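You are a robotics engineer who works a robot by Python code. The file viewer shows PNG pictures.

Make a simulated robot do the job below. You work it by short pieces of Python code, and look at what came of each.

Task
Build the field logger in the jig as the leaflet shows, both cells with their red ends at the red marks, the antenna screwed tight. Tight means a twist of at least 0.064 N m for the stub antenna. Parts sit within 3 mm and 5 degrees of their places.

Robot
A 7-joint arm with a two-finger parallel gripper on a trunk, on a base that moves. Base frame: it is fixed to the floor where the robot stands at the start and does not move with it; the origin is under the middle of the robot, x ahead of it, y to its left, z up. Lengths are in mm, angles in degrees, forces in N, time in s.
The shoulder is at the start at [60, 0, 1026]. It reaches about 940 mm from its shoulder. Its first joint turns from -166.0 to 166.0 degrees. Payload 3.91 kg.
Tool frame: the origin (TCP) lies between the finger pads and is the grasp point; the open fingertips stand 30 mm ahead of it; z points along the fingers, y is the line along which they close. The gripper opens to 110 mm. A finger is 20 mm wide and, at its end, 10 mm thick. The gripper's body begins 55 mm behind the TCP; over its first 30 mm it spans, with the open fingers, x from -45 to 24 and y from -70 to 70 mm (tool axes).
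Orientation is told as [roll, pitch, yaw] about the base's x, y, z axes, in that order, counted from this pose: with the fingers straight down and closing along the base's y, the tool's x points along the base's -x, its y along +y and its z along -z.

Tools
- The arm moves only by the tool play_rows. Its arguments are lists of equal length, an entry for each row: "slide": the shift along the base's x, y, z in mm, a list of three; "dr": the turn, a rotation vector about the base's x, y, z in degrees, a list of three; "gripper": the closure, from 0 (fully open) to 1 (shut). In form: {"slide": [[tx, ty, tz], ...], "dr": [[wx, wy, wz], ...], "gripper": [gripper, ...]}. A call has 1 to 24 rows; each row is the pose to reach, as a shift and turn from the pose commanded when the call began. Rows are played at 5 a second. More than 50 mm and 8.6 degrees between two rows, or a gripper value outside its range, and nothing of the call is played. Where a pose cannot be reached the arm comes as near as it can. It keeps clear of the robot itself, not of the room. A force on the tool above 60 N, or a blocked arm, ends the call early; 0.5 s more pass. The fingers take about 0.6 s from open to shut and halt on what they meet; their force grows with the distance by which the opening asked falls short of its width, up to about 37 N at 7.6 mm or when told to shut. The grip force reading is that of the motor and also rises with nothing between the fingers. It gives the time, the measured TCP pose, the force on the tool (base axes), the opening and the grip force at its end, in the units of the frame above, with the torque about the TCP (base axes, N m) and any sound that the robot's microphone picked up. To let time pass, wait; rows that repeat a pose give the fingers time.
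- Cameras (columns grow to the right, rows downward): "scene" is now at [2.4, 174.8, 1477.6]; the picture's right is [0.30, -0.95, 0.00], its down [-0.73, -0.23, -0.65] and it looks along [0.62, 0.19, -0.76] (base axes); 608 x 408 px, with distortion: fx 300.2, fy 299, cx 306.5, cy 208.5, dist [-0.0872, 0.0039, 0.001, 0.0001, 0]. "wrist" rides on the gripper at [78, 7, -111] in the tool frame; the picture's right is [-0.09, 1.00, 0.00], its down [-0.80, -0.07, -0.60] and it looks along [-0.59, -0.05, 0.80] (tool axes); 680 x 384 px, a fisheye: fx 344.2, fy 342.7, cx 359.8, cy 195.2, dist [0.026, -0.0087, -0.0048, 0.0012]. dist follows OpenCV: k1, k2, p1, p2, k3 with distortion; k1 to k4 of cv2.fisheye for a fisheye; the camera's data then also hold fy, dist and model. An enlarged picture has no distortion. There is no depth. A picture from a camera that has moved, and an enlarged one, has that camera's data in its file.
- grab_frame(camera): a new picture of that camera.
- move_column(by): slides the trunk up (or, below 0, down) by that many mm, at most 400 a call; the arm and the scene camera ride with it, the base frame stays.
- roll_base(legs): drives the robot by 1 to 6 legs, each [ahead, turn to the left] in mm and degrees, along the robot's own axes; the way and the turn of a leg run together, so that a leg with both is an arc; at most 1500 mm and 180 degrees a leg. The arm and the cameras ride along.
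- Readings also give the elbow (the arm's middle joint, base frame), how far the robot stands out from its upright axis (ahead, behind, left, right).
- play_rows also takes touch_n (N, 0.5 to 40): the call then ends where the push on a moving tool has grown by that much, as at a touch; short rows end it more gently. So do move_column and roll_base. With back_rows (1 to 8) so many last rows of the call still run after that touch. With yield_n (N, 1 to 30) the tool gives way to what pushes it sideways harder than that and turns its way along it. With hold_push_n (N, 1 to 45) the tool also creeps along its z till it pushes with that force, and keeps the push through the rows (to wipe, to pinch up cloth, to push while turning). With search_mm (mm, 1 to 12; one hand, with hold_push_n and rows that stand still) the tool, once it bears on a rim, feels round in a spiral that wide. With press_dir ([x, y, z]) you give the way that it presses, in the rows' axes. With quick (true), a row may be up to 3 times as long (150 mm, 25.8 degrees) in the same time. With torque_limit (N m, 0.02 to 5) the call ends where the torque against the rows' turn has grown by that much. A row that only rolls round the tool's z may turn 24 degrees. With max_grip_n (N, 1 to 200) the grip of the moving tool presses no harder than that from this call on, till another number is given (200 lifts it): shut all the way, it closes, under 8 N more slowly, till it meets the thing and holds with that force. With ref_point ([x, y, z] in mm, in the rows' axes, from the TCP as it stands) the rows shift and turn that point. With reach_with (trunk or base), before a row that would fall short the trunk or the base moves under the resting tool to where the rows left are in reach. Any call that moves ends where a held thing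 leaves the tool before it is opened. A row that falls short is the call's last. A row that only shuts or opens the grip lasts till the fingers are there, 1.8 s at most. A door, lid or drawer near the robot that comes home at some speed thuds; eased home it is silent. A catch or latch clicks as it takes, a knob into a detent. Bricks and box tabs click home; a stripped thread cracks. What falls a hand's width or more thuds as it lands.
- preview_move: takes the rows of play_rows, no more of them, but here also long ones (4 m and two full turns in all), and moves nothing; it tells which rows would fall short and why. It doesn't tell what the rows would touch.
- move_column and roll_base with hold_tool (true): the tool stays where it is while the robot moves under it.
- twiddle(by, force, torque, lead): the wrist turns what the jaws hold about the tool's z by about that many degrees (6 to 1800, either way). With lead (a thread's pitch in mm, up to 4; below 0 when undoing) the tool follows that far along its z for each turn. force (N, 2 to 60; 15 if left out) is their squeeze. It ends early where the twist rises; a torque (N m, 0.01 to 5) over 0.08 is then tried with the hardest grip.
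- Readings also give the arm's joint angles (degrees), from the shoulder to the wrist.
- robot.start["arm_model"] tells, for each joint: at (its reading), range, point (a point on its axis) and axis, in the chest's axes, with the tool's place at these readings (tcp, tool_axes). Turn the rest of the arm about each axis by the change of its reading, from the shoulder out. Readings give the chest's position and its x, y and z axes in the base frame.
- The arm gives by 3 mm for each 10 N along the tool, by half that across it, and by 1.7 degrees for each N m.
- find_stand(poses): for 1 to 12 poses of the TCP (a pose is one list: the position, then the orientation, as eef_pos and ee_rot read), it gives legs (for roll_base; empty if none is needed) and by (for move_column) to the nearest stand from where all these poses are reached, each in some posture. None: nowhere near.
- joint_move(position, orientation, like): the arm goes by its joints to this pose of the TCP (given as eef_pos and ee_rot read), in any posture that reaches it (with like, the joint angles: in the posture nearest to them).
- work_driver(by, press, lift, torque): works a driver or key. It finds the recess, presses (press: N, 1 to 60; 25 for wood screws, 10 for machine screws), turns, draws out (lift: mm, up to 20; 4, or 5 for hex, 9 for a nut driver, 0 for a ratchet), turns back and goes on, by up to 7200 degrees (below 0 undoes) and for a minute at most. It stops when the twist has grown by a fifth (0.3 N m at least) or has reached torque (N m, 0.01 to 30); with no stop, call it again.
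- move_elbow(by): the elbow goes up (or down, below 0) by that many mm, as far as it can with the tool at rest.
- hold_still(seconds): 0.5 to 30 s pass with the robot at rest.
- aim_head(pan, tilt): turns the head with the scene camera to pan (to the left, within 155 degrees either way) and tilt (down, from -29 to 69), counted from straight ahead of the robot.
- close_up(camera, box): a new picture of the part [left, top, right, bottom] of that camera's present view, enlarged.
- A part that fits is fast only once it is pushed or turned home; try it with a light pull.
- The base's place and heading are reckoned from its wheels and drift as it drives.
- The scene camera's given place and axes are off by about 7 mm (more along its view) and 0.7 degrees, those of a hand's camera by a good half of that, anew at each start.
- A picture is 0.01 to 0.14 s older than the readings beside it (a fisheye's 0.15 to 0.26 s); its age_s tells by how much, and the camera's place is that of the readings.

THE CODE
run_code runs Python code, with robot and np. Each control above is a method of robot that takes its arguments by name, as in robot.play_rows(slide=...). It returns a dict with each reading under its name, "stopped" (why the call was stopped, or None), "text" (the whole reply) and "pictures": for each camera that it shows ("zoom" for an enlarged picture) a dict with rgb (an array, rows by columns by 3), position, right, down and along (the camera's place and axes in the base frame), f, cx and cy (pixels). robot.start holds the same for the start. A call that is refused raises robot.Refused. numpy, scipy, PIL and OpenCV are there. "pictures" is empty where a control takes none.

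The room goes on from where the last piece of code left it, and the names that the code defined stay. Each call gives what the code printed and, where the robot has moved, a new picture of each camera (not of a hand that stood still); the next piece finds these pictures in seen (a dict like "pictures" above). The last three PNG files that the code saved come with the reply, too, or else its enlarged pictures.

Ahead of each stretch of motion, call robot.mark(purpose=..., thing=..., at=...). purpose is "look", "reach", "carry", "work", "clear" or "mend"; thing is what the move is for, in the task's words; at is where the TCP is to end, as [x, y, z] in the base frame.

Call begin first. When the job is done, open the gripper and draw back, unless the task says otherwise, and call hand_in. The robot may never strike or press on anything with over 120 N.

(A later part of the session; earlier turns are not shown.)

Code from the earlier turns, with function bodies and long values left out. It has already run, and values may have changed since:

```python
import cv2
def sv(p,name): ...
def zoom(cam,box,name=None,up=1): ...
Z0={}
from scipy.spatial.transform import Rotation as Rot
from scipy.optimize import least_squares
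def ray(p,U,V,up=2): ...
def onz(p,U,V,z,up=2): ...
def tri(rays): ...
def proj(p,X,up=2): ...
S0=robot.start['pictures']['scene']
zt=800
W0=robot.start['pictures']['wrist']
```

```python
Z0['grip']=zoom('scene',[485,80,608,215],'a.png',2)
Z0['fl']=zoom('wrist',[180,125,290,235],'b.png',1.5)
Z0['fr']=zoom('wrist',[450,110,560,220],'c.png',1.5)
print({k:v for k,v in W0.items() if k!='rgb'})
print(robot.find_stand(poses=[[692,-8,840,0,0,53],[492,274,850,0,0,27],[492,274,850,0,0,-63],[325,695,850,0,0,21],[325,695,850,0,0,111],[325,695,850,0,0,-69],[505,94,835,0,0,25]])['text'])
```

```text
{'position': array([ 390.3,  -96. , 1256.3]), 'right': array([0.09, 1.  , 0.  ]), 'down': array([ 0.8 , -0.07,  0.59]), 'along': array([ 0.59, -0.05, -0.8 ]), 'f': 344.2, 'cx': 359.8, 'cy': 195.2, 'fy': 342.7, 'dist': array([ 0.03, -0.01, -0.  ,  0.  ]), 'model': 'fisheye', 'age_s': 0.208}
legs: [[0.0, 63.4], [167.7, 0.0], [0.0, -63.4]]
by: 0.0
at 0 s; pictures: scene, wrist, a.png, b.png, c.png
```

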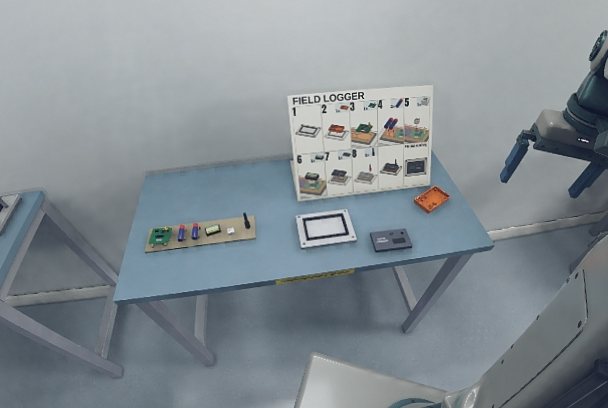

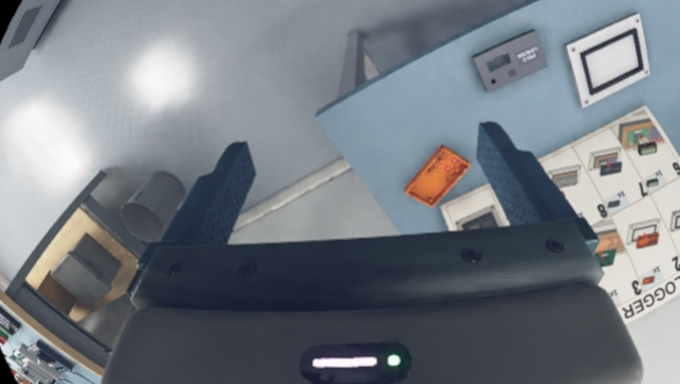

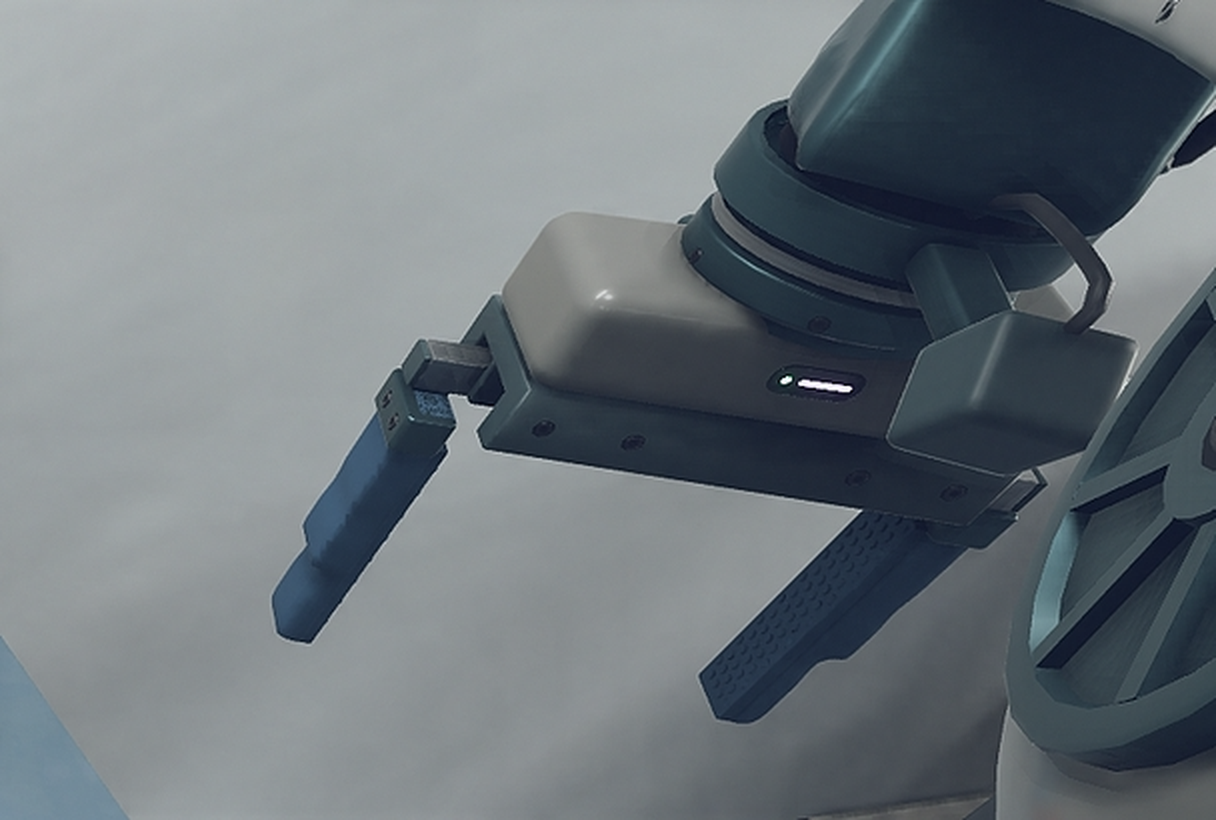

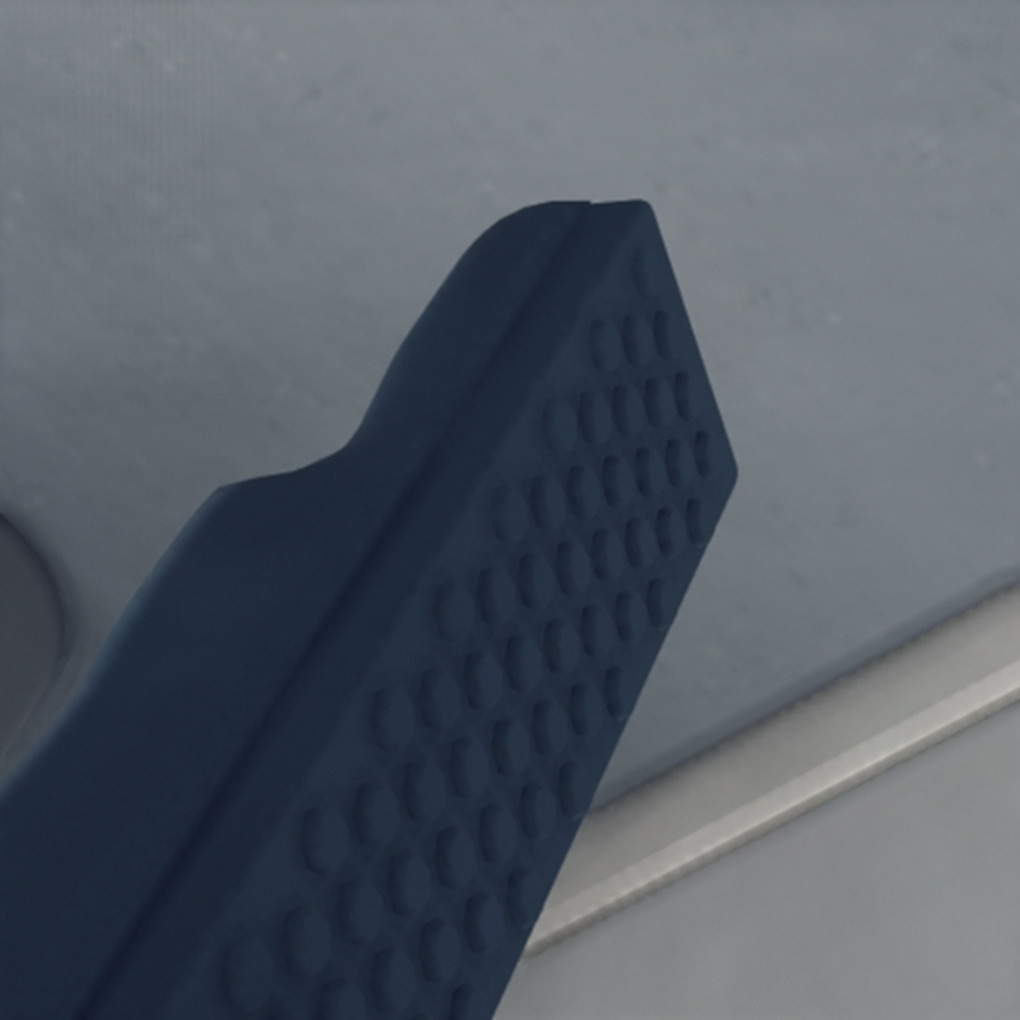

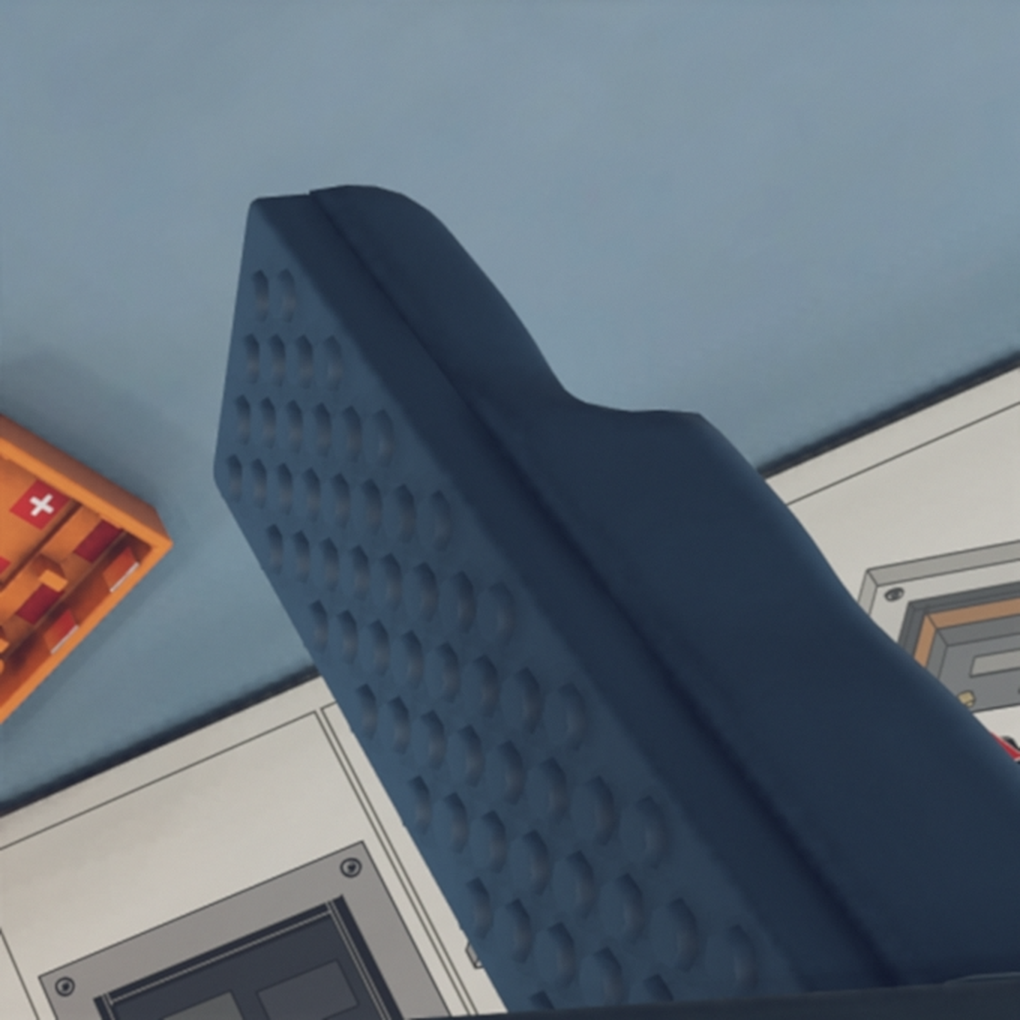

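```python
R0=np.diag([-1.,1,-1])
def Rtool(rpy): return Rot.from_euler('xyz',rpy,degrees=True).as_matrix()@R0
st=robot.start
P=np.array(st['eef_pos']);Rt=Rtool(st['ee_rot'])
np.set_printoptions(precision=3)
print('cam in tool',Rt.T@(W0['position']-P),Rt.T@W0['right'],Rt.T@W0['down'],Rt.T@W0['along'])
for k,uv,y in [('fl',(650,200),-55),('fl',(739,474),-55),('fr',(252,199),55),('fr',(214,475),55),('fl',(492,1015),-55),('fr',(508,1010),55),('fr',(800,985),55)]:
    o,d=ray(Z0[k],*uv,1.5); o=Rt.T@(o-P); d=Rt.T@d
    print(k,o+d*(y-o[1])/d[1])
def prev(pos,yaw,cur=None):
    cur=cur or st
    d=np.array(pos)-np.array(cur['eef_pos'])
    r=robot.preview_move(slide=[d.tolist()],dr=[[0,0,yaw-cur['ee_rot'][2]]],gripper=[0])
    return r['text']
for pos,yaw in [([692,-8,840],53),([492,274,850],27),([492,274,850],-63),([492,274,850],117),([325,695,850],21),([325,695,850],111),([325,695,850],-69),([325,695,950],-69),([505,94,835],25)]:
    print(pos,yaw,prev(pos,yaw))
```

```text
cam in tool [  79.2    5.3 -111.5] [-0.087  0.996 -0.001] [-0.801 -0.071 -0.594] [-0.592 -0.051  0.804]
fl [ 10.754 -55.     31.753]
fl [ -8.364 -55.     31.859]
fr [12.087 55.    29.732]
fr [-6.561 55.    29.68 ]
fl [ -8.318 -55.    -16.271]
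fr [ -7.247  55.    -20.031]
fr [ 11.503  55.    -39.541]
[692, -8, 840] 53 every row is in reach
[492, 274, 850] 27 every row is in reach
[492, 274, 850] -63 every row is in reach
[492, 274, 850] 117 every row is in reach
[325, 695, 850] 21 would fall short: row 1 (row 1: the arm is stretched; short by 13.0 mm and 0.0 degrees; no clear posture reaches the last pose from here; it does with the tool turned by [28.0, 11.0, 0.0] degrees about the base axes; with reach_with the robot looks for a place from which the rows are in reach)
[325, 695, 850] 111 would fall short: row 1 (row 1: the arm is stretched; short by 13.0 mm and 2.0 degrees; no clear posture reaches the last pose from here; it does with the tool turned by [11.0, -28.0, 0.0] degrees about the base axes; with reach_with the robot looks for a place from which the rows are in reach)
[325, 695, 850] -69 would fall short: row 1 (row 1: the arm is stretched; short by 14.0 mm and 1.0 degrees; no clear posture reaches the last pose from here; it does with the tool turned by [28.0, 11.0, 0.0] degrees about the base axes; with reach_with the robot looks for a place from which the rows are in reach)
[325, 695, 950] -69 would fall short: row 1 (row 1: the arm is stretched; short by 30.0 mm and 2.0 degrees; no clear posture reaches the last pose from here; it does with the tool turned by [28.0, 11.0, 0.0] degrees about the base axes; with reach_with the robot looks for a place from which the rows are in reach)
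[505, 94, 835] 25 every row is in reach
at 0 s; pictures: scene, wrist
```

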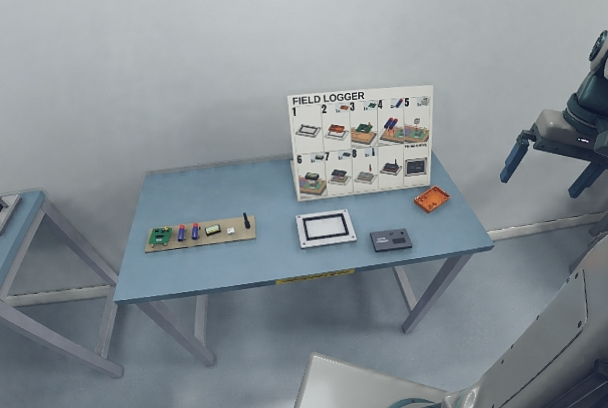

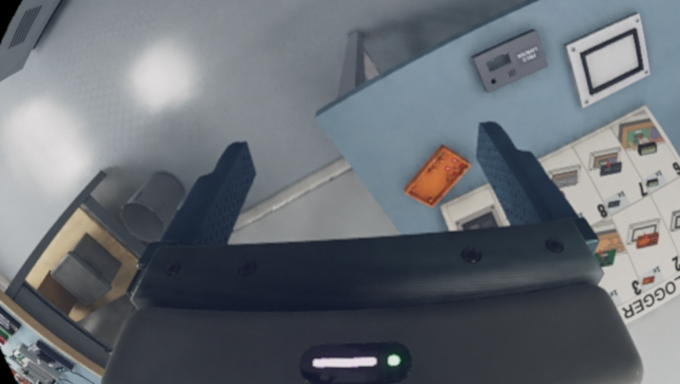

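```python
Z0['leaf']=zoom('scene',[285,80,440,205])
BL=onz(Z0['leaf'],93,399,800,1);BR=onz(Z0['leaf'],514,346,800,1)
e=(BR-BL)/np.linalg.norm(BR-BL); n=np.array([-e[1],e[0],0])
print(BL,BR,n)
for uv,B in [((60,60),BL),((532,18),BR)]:
    o,d=ray(Z0['leaf'],*uv,1); t=((B-o)@e)/(d@e); X=o+t*d; print(X,(X-B)@n)
robot.mark(purpose='reach',thing='stand at the bench, all parts in reach',at=[552,172,1145])
r=robot.roll_base(legs=[[105,30]]); print(r['text'])
r=robot.aim_head(pan=-5,tilt=52); print(r['text'])
```

```text
[568.656 380.519 800.   ] [763.941  -2.539 800.   ] [0.891 0.454 0.   ]
[ 700.887  447.93  1066.828] 148.42219401779082
[ 903.203   68.458 1063.651] 156.31503797861177
time_s: 2.1
eef_pos: [554.3, 180.0, 1144.4]
ee_rot: [0.1, 0.1, 30.7]
contact_force: [-0.4, 0.9, -0.5]
wrist_torque: [0.03, -0.03, -0.02]
opening: 110.1
grasp_force: 0.0
joint angles: [-27.7, 7.4, -46.0, 99.2, 5.5, 75.7, -19.4]
elbow: [211.1, 109.9, 1400.4]
trunk travel left (down, up): [-471.0, 139.0]
robot x, y, heading: [98.9, 29.7, 30.7]
stands out: [519.0, 254.0, 265.0, 258.0]
chest position: [99.4, 28.8, 1027.2]
chest axes: [[0.8598, 0.5106, -0.0003], [-0.5106, 0.8598, -0.0001], [0.0002, 0.0003, 1.0]]
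head pan, tilt: [17.4, 49.7]
time_s: 3.3
eef_pos: [554.1, 180.1, 1144.5]
ee_rot: [0.1, 0.1, 30.7]
contact_force: [0.3, -0.8, 1.1]
wrist_torque: [0.03, 0.0, 0.01]
opening: 110.1
grasp_force: 0.1
joint angles: [-27.7, 7.4, -46.0, 99.2, 5.5, 75.7, -19.4]
elbow: [211.1, 109.9, 1400.4]
trunk travel left (down, up): [-471.0, 139.0]
robot x, y, heading: [99.0, 29.7, 30.7]
stands out: [518.0, 254.0, 258.0, 258.0]
chest position: [99.3, 28.6, 1027.2]
chest axes: [[0.8597, 0.5108, 0.0], [-0.5108, 0.8597, -0.0001], [0.0, 0.0001, 1.0]]
head pan, tilt: [-4.8, 51.9]
at 3 s; pictures: scene, wrist, 033_zoom.png
```

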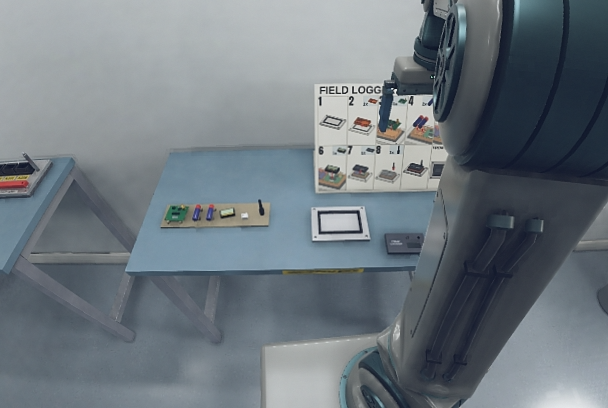

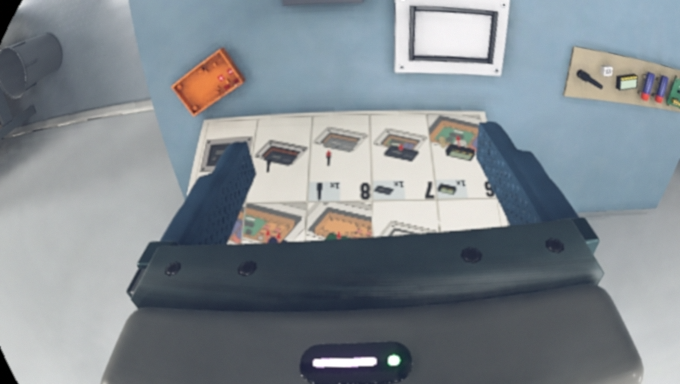

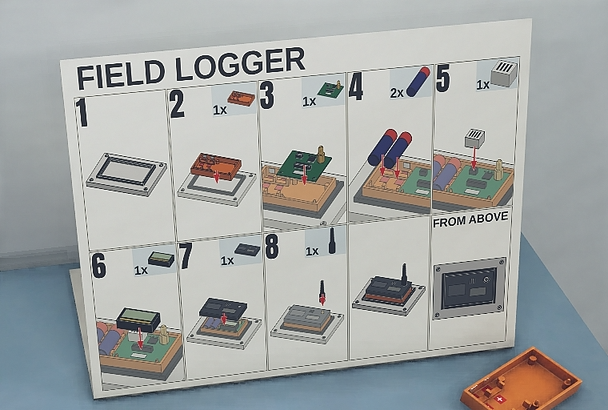

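```python
import pickle
cur=r
V={}
def wz(key,box,name=None,up=1.5,cam='wrist'):
    p=dict(zoom(cam,box,name,up)); p['up']=up; p['cam']=cam
    p['tcp']=np.array(cur['eef_pos']); p['rpy']=np.array(cur['ee_rot']); p['joints']=cur.get('joint angles'); p['opening']=cur['opening']
    V[key]=p; return p
p=wz('1jig',[388,-20+20,516,84],'a.png',2)
print(p['position'],p['right'],p['down'],p['along'],p['rgb'].shape)
P=np.array(cur['eef_pos']);Rt=Rtool(cur['ee_rot'])
print('cam in tool',Rt.T@(p['position']-P),Rt.T@p['right'],Rt.T@p['down'],Rt.T@p['along'])
wz('1base',[168,40,250,122],'b.png',2)
wz('1sjig',[304,200,376,248],'c.png',2,'scene')
print(V['1sjig']['position'])
```

```text
[ 484.3  144.2 1255.4] [-0.434  0.901  0.   ] [0.724 0.349 0.595] [ 0.536  0.258 -0.804] (680, 680, 3)
cam in tool [  78.54     4.961 -110.755] [-0.087  0.996  0.001] [-0.8   -0.069 -0.596] [-0.594 -0.053  0.803]
[  28.9  152.9 1474.4]
at 3 s; pictures: a.png, b.png, c.png
```

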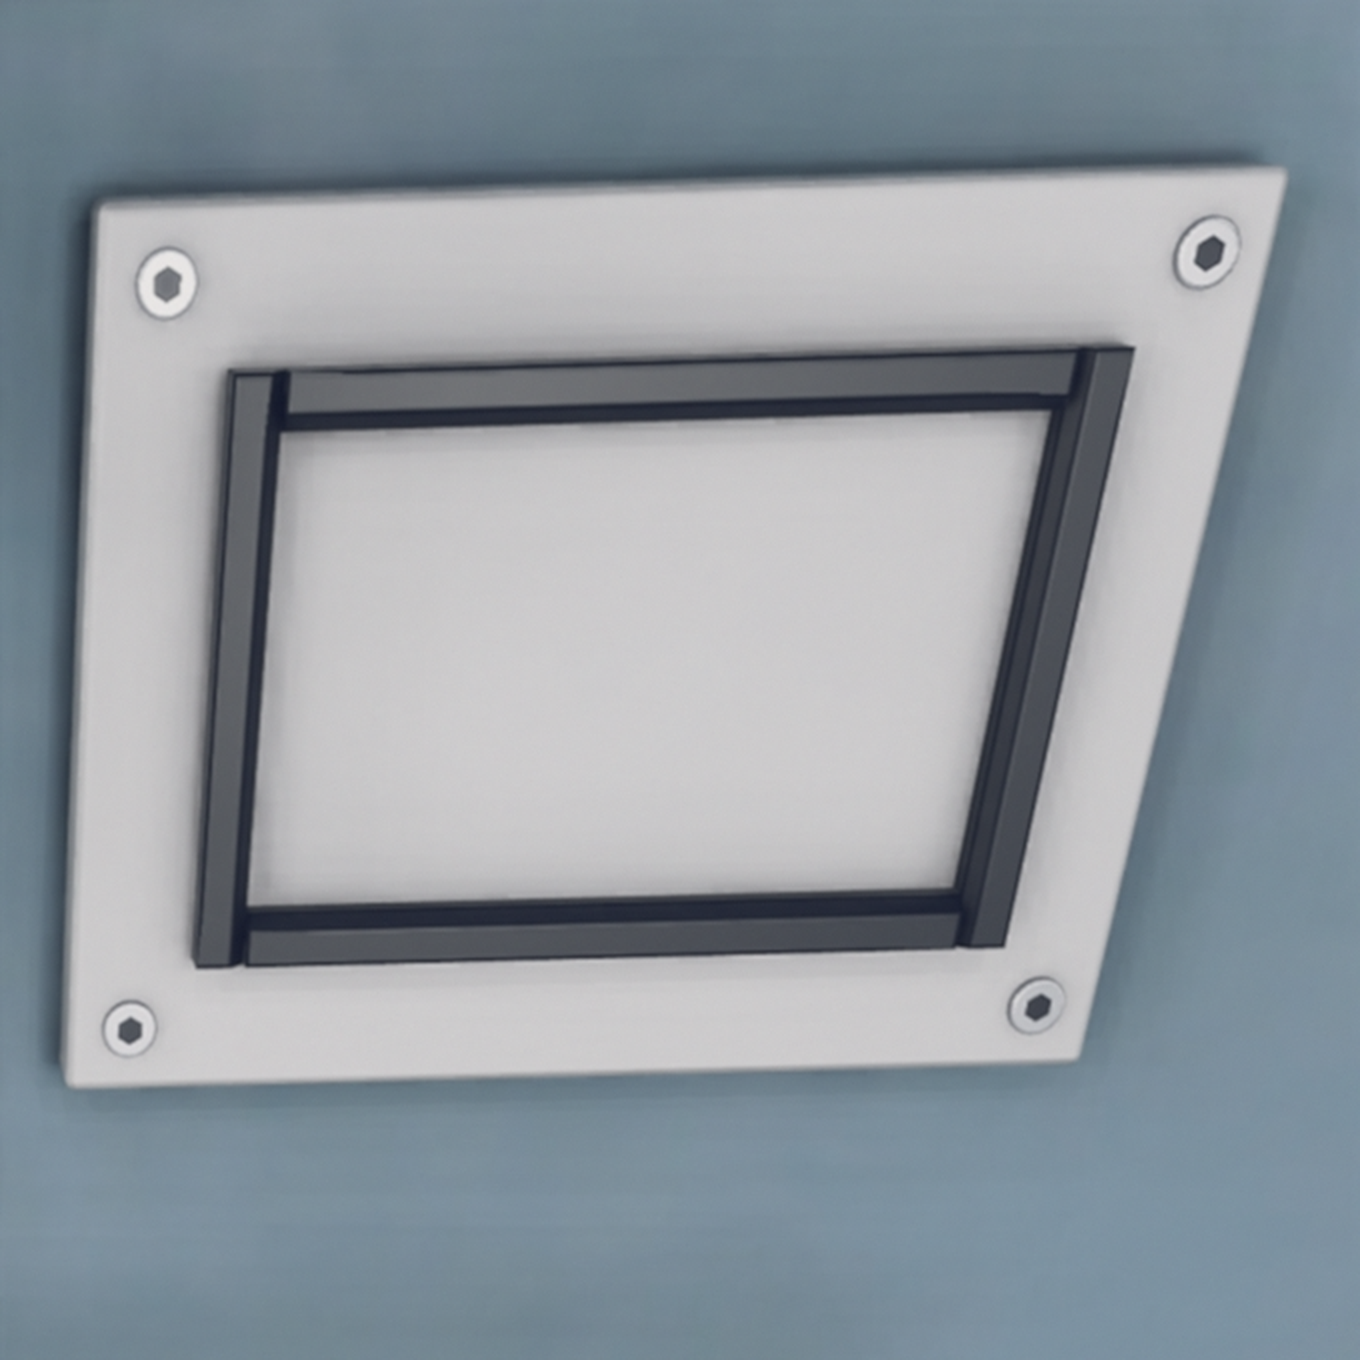

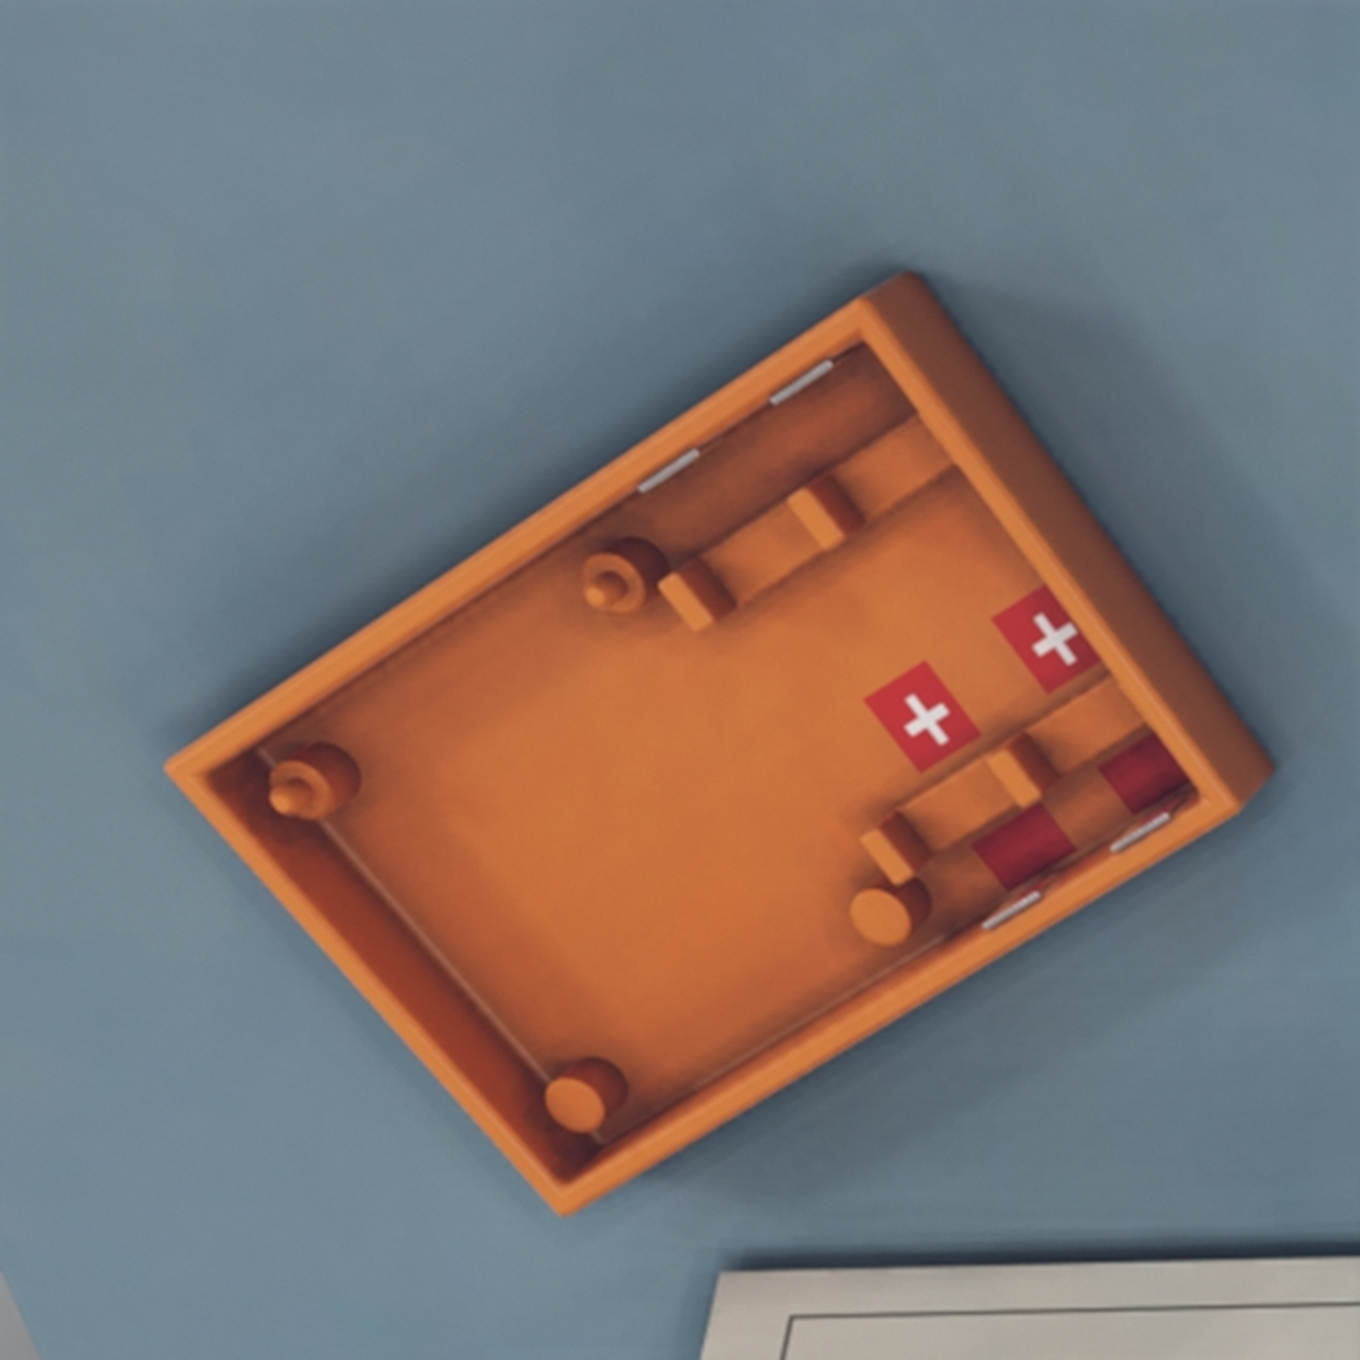

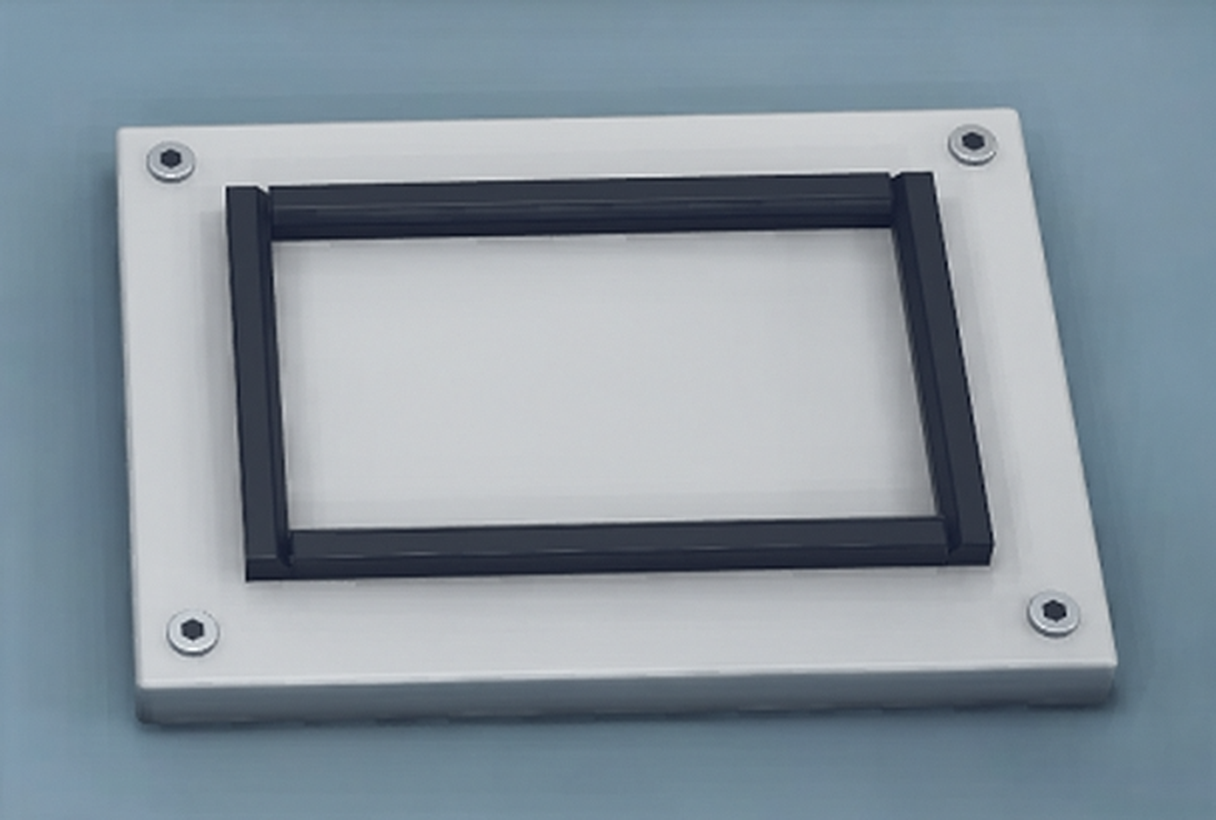

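```python
np.set_printoptions(precision=2)
scr1=[(1037,1007),(130,1030),(167,284),(1210,253)]  # FL,FR,NR,NL
scs1=[(171,158),(973,141),(1054,610),(193,629)]
for a,b in zip(scr1,scs1): print(tri([ray(V['1jig'],*a),ray(V['1sjig'],*b)]), onz(V['1jig'],*a,814), onz(V['1sjig'],*b,814))
def rect(pts):
    pts=np.array(pts); c=pts.mean(0)  # FL,FR,NR,NL
    ex=(pts[1]-pts[0]+pts[2]-pts[3])/2; ey=(pts[0]-pts[3]+pts[1]-pts[2])/2
    print('centre',c,'L %.2f W %.2f'%(np.linalg.norm(ex),np.linalg.norm(ey)),'yaw(long) %.2f yaw(short) %.2f'%(np.degrees(np.arctan2(ex[1],ex[0]))+90,np.degrees(np.arctan2(ey[1],ey[0]))),'sides',np.array([np.linalg.norm(pts[i]-pts[(i+1)%4]) for i in range(4)]))
    return c
rect([onz(V['1jig'],*a,814) for a in scr1])
rect([onz(V['1sjig'],*a,814) for a in scs1])
rect([onz(V['1jig'],*a,812) for a in [(955,888),(247,907),(280,432),(1050,409)]])
rect([onz(V['1base'],*a,816) for a in [(1238,808),(563,1217),(163,768),(862,294)]])
rect([onz(Z0['base'],*a,816) for a in [(195,412),(657,118),(985,350),(524,664)]])
print(onz(V['1base'],1277,768,800),onz(V['1base'],912,268,800))
```

```text
(array([507.96, 362.79, 806.63]), [2.17, 2.17]) [508.13 361.51 814.  ] [501.49 358.31 814.  ]
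(array([567.85, 243.3 , 809.42]), [3.1, 3.1]) [567.59 245.39 814.  ] [563.05 239.63 814.  ]
(array([486.42, 201.39, 806.53]), [3.5, 3.5]) [486.73 203.9  814.  ] [480.65 197.4  814.  ]
(array([425.47, 321.08, 805.07]), [2.65, 2.65]) [427.02 320.31 814.  ] [419.14 316.21 814.  ]
centre [497.37 282.78 814.  ] L 130.65 W 90.93 yaw(long) 27.13 yaw(short) 27.04 sides [130.46  90.89 130.84  90.97]
centre [491.08 277.89 814.  ] L 133.74 W 92.54 yaw(long) 27.39 yaw(short) 27.11 sides [133.7   92.59 133.78  92.48]
centre [497.48 283.39 812.  ] L 99.76 W 58.27 yaw(long) 27.18 yaw(short) 27.40 sides [99.92 58.24 99.6  58.3 ]
centre [697.15   8.99 816.  ] L 97.77 W 56.63 yaw(long) 53.69 yaw(short) 53.60 sides [97.56 56.49 97.99 56.76]
centre [694.42  -8.8  816.  ] L 100.65 W 57.63 yaw(long) 53.00 yaw(short) 53.48 sides [100.84  57.55 100.46  57.72]
[675.45  60.49 800.  ] [641.82  14.6  800.  ]
at 3 s; pictures: none, as the robot has not moved
```

```python
def unit(v): v=np.array(v,float); return v/np.linalg.norm(v)
def RZ(a): return Rot.from_euler('z',a,degrees=True)
def brief(r):
    print('t',r['time_s'],'pos',r['eef_pos'],'rot',r['ee_rot'],'F',r['contact_force'],'T',r['wrist_torque'],'open',r['opening'],'gf',r['grasp_force'],'stopped',r['stopped'])
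    known=('time_s','eef_pos','ee_rot','contact_force','wrist_torque','opening','grasp_force','elbow','trunk travel','robot x','stands out','chest','head pan')
    for l in r['text'].split('\n'):
        if not l.startswith(known): print('   ',l)
CMD=dict(p=np.array(cur['eef_pos'],float),R=Rot.from_euler('xyz',cur['ee_rot'],degrees=True),g=0.0)
def blend(pts,rad):
    pts=[np.array(p,float) for p in pts]; out=[pts[0]]
    for i in range(1,len(pts)-1):
        a,b,c=pts[i-1],pts[i],pts[i+1]
        ra=min(rad,np.linalg.norm(b-a)*(0.5 if i>1 else 0.6)); rc=min(rad,np.linalg.norm(c-b)*(0.5 if i<len(pts)-2 else 0.6))
        p0=b+unit(a-b)*ra; p2=b+unit(c-b)*rc
        for t in np.linspace(0,1,15): out.append((1-t)**2*p0+2*t*(1-t)*b+t*t*p2)
    out.append(pts[-1]); return np.array(out)
def plan(way,rpy=None,g=None,rad=50,step=42,win=(0,1),gwin=(0,1),nmin=3):
    pts=blend([CMD['p']]+list(way),rad)
    s=np.r_[0,np.cumsum(np.linalg.norm(np.diff(pts,axis=0),axis=1))]; L=max(s[-1],1e-6)
    rv=np.zeros(3) if rpy is None else (Rot.from_euler('xyz',rpy,degrees=True)*CMD['R'].inv()).as_rotvec(degrees=True)
    g=CMD['g'] if g is None else g
    for n in range(nmin,200):
        v=np.minimum(1,np.minimum((np.arange(n)+1)/2.5,(n-np.arange(n))/3.0)); u=np.cumsum(v)/v.sum()
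        P=np.array([np.interp(u*L,s,pts[:,k]) for k in range(3)]).T-CMD['p']
        w=np.clip((u-win[0])/(win[1]-win[0]),0,1); D=w[:,None]*rv
        if np.linalg.norm(np.diff(np.r_[[np.zeros(3)],P],axis=0),axis=1).max()<=step and np.linalg.norm(np.diff(np.r_[[np.zeros(3)],D],axis=0),axis=1).max()<=8.3: break
    G=CMD['g']+(g-CMD['g'])*np.clip((u-gwin[0])/(gwin[1]-gwin[0]),0,1)
    return P,D,np.clip(G,0,1)
LOG=[]
def play(P,D,G,**kw):
    global cur
    P=np.array(P,float);D=np.array(D,float);G=np.array(G,float)
    assert len(P)<=24,len(P)
    r=robot.play_rows(slide=P.round(3).tolist(),dr=D.round(3).tolist(),gripper=G.round(4).tolist(),**kw)
    cur=r; LOG.append(r)
    if r['stopped'] or 'hold_push_n' in kw or 'yield_n' in kw:
        CMD['p']=np.array(r['eef_pos'],float); CMD['R']=Rot.from_euler('xyz',r['ee_rot'],degrees=True)
    else:
        CMD['p']=CMD['p']+P[-1]; CMD['R']=Rot.from_rotvec(D[-1],degrees=True)*CMD['R']
    CMD['g']=float(G[-1]); brief(r); print('    cmd',CMD['p'],CMD['R'].as_euler('xyz',degrees=True))
    return r
def go(way,rpy=None,g=None,rad=50,step=42,win=(0,1),gwin=(0,1),nmin=3,**kw):
    return play(*plan(way,rpy,g,rad,step,win,gwin,nmin),**kw)
def gw(w): return float(np.clip(1-w/110.,0,1))
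P_,D_,G_=plan([[697,9,950],[697,9,885]],[0,0,53.6],0,rad=120,win=(0,.85))
print(len(P_),robot.preview_move(slide=P_.tolist(),dr=D_.tolist(),gripper=G_.tolist())['text'])
robot.mark(purpose='reach',thing='orange base shell',at=[697,9,885])
play(P_,D_,G_)
```

```text
11 every row is in reach
t 6.0 pos [697.1, 7.3, 886.8] rot [0.0, 0.1, 53.6] F [-0.3, 0.1, 0.5] T [-0.03, -0.01, -0.01] open 110.1 gf 0.1 stopped None
    joint angles: [13.4, 42.8, -32.9, 94.2, 28.2, 51.6, -80.0]
    joints allow a turn about the tool's z of: [280.0, -160.0]
    cmd [697.   9. 885.] [ 0.   0.  53.6]
at 6 s; pictures: scene, wrist
```

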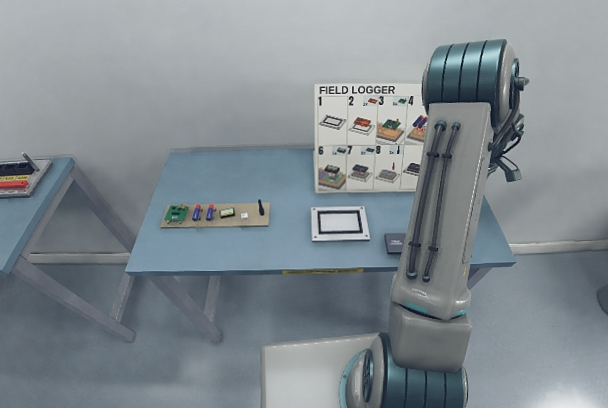

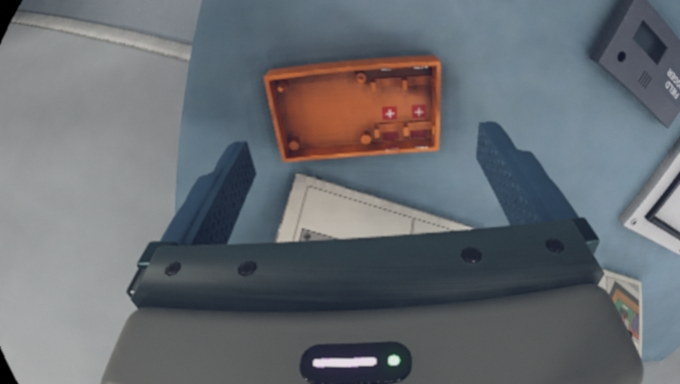

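```python
def camtool(p):
    Rt=Rtool(p['rpy']); return Rt.T@(p['position']-p['tcp'])
p=wz('2base',[258,40,450,180],'a.png',2); print(camtool(p))
p=wz('2jig',[600,170,680,260],'b.png',1)
```

```text
[  79.33    5.89 -110.16]
at 6 s; pictures: a.png, b.png
```

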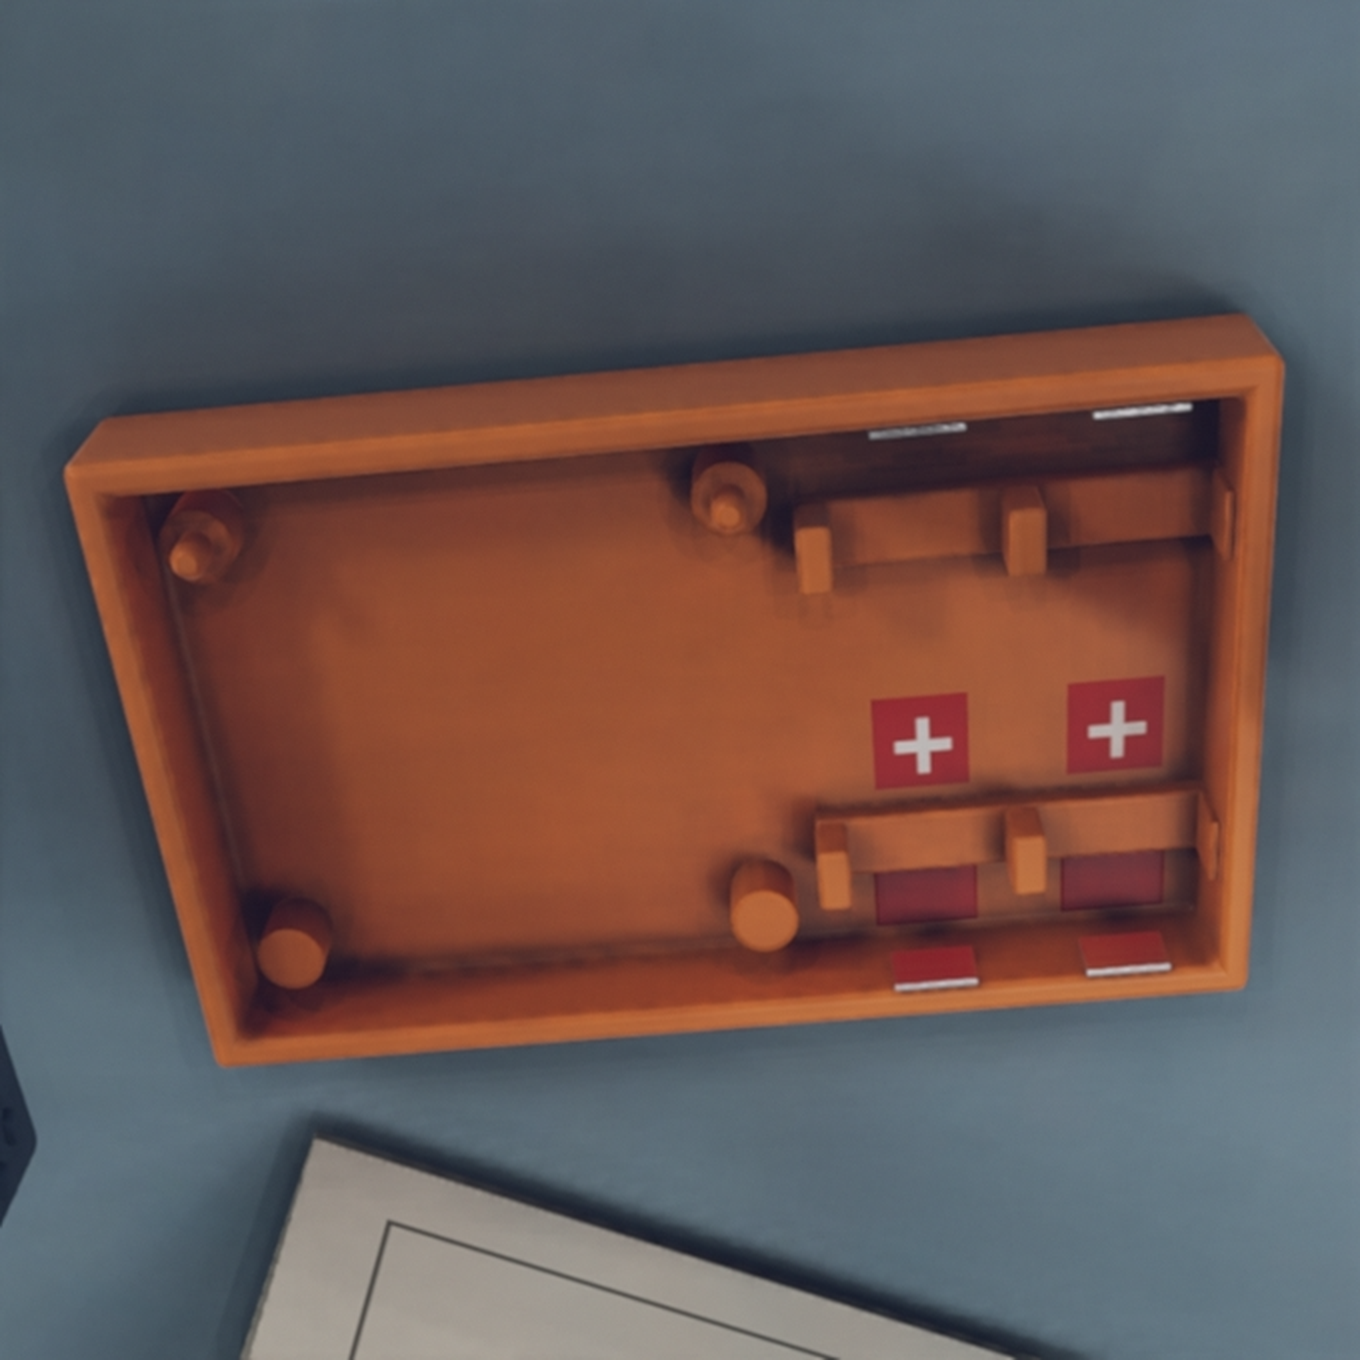

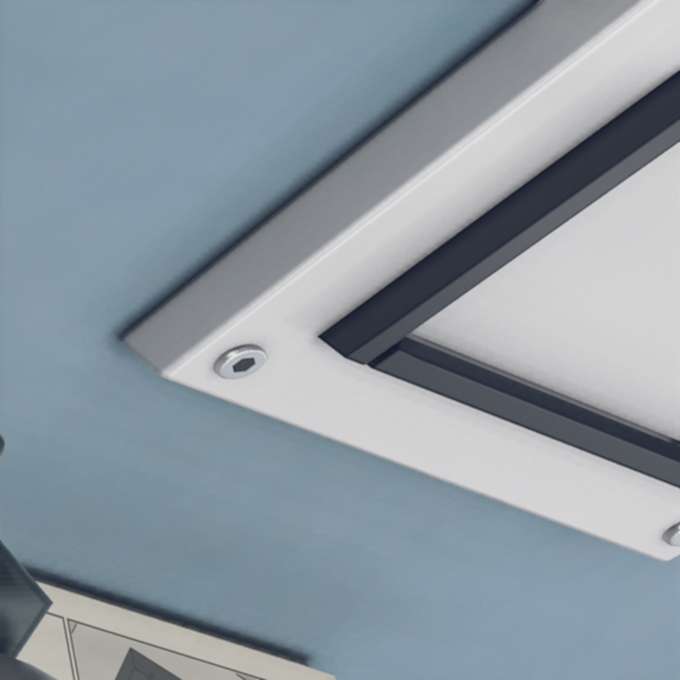

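```python
def camR(p):
    M=np.c_[p['right'],p['down'],p['along']]; U_,_,Vt=np.linalg.svd(M); return U_@Vt
def cdir(p,U,Vv,up=None):
    up=up or p['up']; u=(U+.5)/up-.5; v=(Vv+.5)/up-.5
    return unit([(u-p['cx'])/p['f'],(v-p['cy'])/p['f'],1])
# nominal mount
for k in ('fl','fr'): Z0[k]=dict(Z0[k]); Z0[k].update(up=1.5,tcp=np.array(st['eef_pos']),rpy=np.array(st['ee_rot']))
def nominal():
    seen_={}
    for k,p in list(V.items())+[('0',Z0['fl'])]:
        if p.get('cam','wrist')=='wrist': seen_[tuple(p['position'])]=p
    ts=np.array([camtool(p) for p in seen_.values()]); Rs=Rot.from_matrix([Rtool(p['rpy']).T@camR(p) for p in seen_.values()])
    return ts.mean(0),Rs.mean().as_matrix(),ts.std(0)
TN,RN,sd=nominal(); print(TN,sd)
FING=[(cdir(Z0['fl'],650,200),1,-55.05),(cdir(Z0['fl'],739,474),-1,-55.05),(cdir(Z0['fr'],252,199),1,55.05),(cdir(Z0['fr'],214,475),-1,55.05)]
FEDGE=[(cdir(Z0['fl'],492,1015),-1,-55.05),(cdir(Z0['fr'],508,1010),-1,55.05),(cdir(Z0['fr'],800,985),1,55.05)]
OBS=[]
def ob(key,**pts):
    for n,uv in pts.items(): OBS.append((key,n,uv))
ob('1base',pR=(927,719),pL=(1055,638),postFL=(880,915),postFR=(575,1102),lin=(792,1317),lout=(722,1273),bFL=(1238,808),bFR=(563,1217),bNR=(163,768),bNL=(862,294))
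ob('2base',pR=(923,745),pL=(1117,729),postFL=(764,920),postFR=(293,958),lin=(389,1222),lout=(316,1137),bFL=(1248,990),bFR=(220,1068),bNR=(64,468),bNL=(1285,356))
ob('1jig',sFL=scr1[0],sFR=scr1[1],sNR=scr1[2],sNL=scr1[3],fFR=(196,967))
ob('2jig',sFR=(244,365),fFR=(347,356))
LEVEL=[['sFL','sFR','sNR','sNL'],['bFL','bFR','bNR','bNL'],['pR','pL'],['postFL','postFR']]
import re
def stn(key): return re.match(r'\d+',key).group()
MOUNT=np.zeros(6); SCORR={}
def campose(p,m=None,s=None):
    m=MOUNT if m is None else m; s=np.zeros(6) if s is None else s
    Rg=camR(p); Rtl=Rg@RN.T
    return p['position']+Rtl@m[:3]+s[:3], Rot.from_rotvec(s[3:],degrees=True).as_matrix()@Rtl@Rot.from_rotvec(m[3:],degrees=True).as_matrix()@RN
def BA(sp=0.25,sr=0.04,verbose=True):
    global MOUNT,SCORR,PT
    names=sorted({o[1] for o in OBS}); sts=sorted({stn(o[0]) for o in OBS},key=int)
    X0=[]
    for n in names:
        rs=[ray(V[k],*uv,V[k]['up']) for k,nn,uv in OBS if nn==n]
        X0.append(tri(rs)[0] if len(rs)>1 else rs[0][0]+rs[0][1]*(808-rs[0][0][2])/rs[0][1][2])
    dirs=[cdir(V[k],*uv) for k,n,uv in OBS]
    def unpack(x): return x[:6],x[6:8],dict(zip(sts,x[8:8+6*len(sts)].reshape(-1,6))),dict(zip(names,x[8+6*len(sts):].reshape(-1,3)))
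    def f(x,det=False):
        m,fw,S,X=unpack(x); res=[]; cache={}
        for (k,n,uv),d in zip(OBS,dirs):
            if stn(k) not in cache: cache[stn(k)]=campose(V[k],m,S[stn(k)])
            o,R=cache[stn(k)]; e=unit(R.T@(X[n]-o))-d; res.append(e/0.0005)
        Rc=Rot.from_rotvec(m[3:],degrees=True).as_matrix()@RN; tc=TN+m[:3]
        for d,sx,y in FING: res.append((unit(Rc.T@(np.array([sx*fw[0],y,fw[1]])-tc))-d)/0.001)
        for d,sx,y in FEDGE:
            dd=Rc@d; q=tc+dd*(y-tc[1])/dd[1]; res.append([(q[0]-sx*fw[0])/0.4])
        res.append([(fw[0]-9.6)/0.5,(fw[1]-30)/0.5]); res.append(m/np.array([3,3,3,.4,.4,.4]))
        for s in S.values(): res.append(s/np.array([sp]*3+[sr]*3))
        for L in LEVEL:
            z=np.array([X[n][2] for n in L if n in X]); res.append((z-z.mean())/0.1)
        return res if det else np.concatenate(res)
    x0=np.r_[MOUNT,9.6,30,np.zeros(6*len(sts)),np.ravel(X0)]
    sol=least_squares(f,x0,loss='soft_l1',f_scale=2,x_scale='jac')
    MOUNT,fw,SCORR,PT=unpack(sol.x)
    cov=np.linalg.pinv(sol.jac.T@sol.jac)
    print('mount',MOUNT,'sd',np.sqrt(np.diag(cov)[:6]),'finger',fw,'cost',round(sol.cost,1),len(sol.fun)-len(OBS)-len(x0))
    if verbose:
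        for k,s in SCORR.items(): print(' st',k,s)
        rr=f(sol.x,True)
        print(' bad',[(o[0],o[1],round(float(np.linalg.norm(e)),1)) for o,e in zip(OBS,rr) if np.linalg.norm(e)>2.5])
        print(' fing',[round(float(np.linalg.norm(e)),1) for e in rr[len(OBS):len(OBS)+len(FING)+len(FEDGE)]])
BA()
for n,x in PT.items(): print(n,x)
rect([PT[n] for n in ['bFL','bFR','bNR','bNL']]); rect([PT[n] for n in ['sFL','sFR','sNR','sNL']])
```

```text
[  79.02    5.38 -110.81] [0.35 0.38 0.55]
mount [-1.58  0.78 -1.59  0.22  0.07  0.32] sd [0.28 0.29 0.57 0.08 0.11 0.09] finger [ 9.48 30.04] cost 3.0 36
 st 1 [-0.04 -0.02 -0.01 -0.    0.01 -0.  ]
 st 2 [ 0.04  0.02  0.01  0.   -0.01 -0.  ]
 bad []
 fing [0.2, 0.3, 0.4, 0.5, 0.4, 0.5, 0.1]
bFL [677.84  58.3  812.48]
bFR [757.32  -1.07 812.46]
bNL [643.44  12.33 812.47]
bNR [723.   -47.07 812.46]
fFR [557.86 248.96 814.32]
lin [760.76  23.9  808.65]
lout [762.27  13.8  802.48]
pL [673.41  33.85 800.8 ]
pR [687.93  23.   800.81]
postFL [708.84  24.11 807.57]
postFR [745.48  -3.18 807.58]
sFL [510.9  363.38 809.98]
sFR [570.47 245.81 809.98]
sNL [428.68 322.25 809.98]
sNR [488.37 204.28 809.98]
centre [700.4    5.62 812.47] L 99.25 W 57.40 yaw(long) 53.25 yaw(short) 53.23 sides [99.21 57.38 99.29 57.42]
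centre [499.6  283.93 809.98] L 132.01 W 91.97 yaw(long) 26.85 yaw(short) 26.70 sides [131.8   92.01 132.21  91.93]
at 6 s; pictures: none, as the robot has not moved
```

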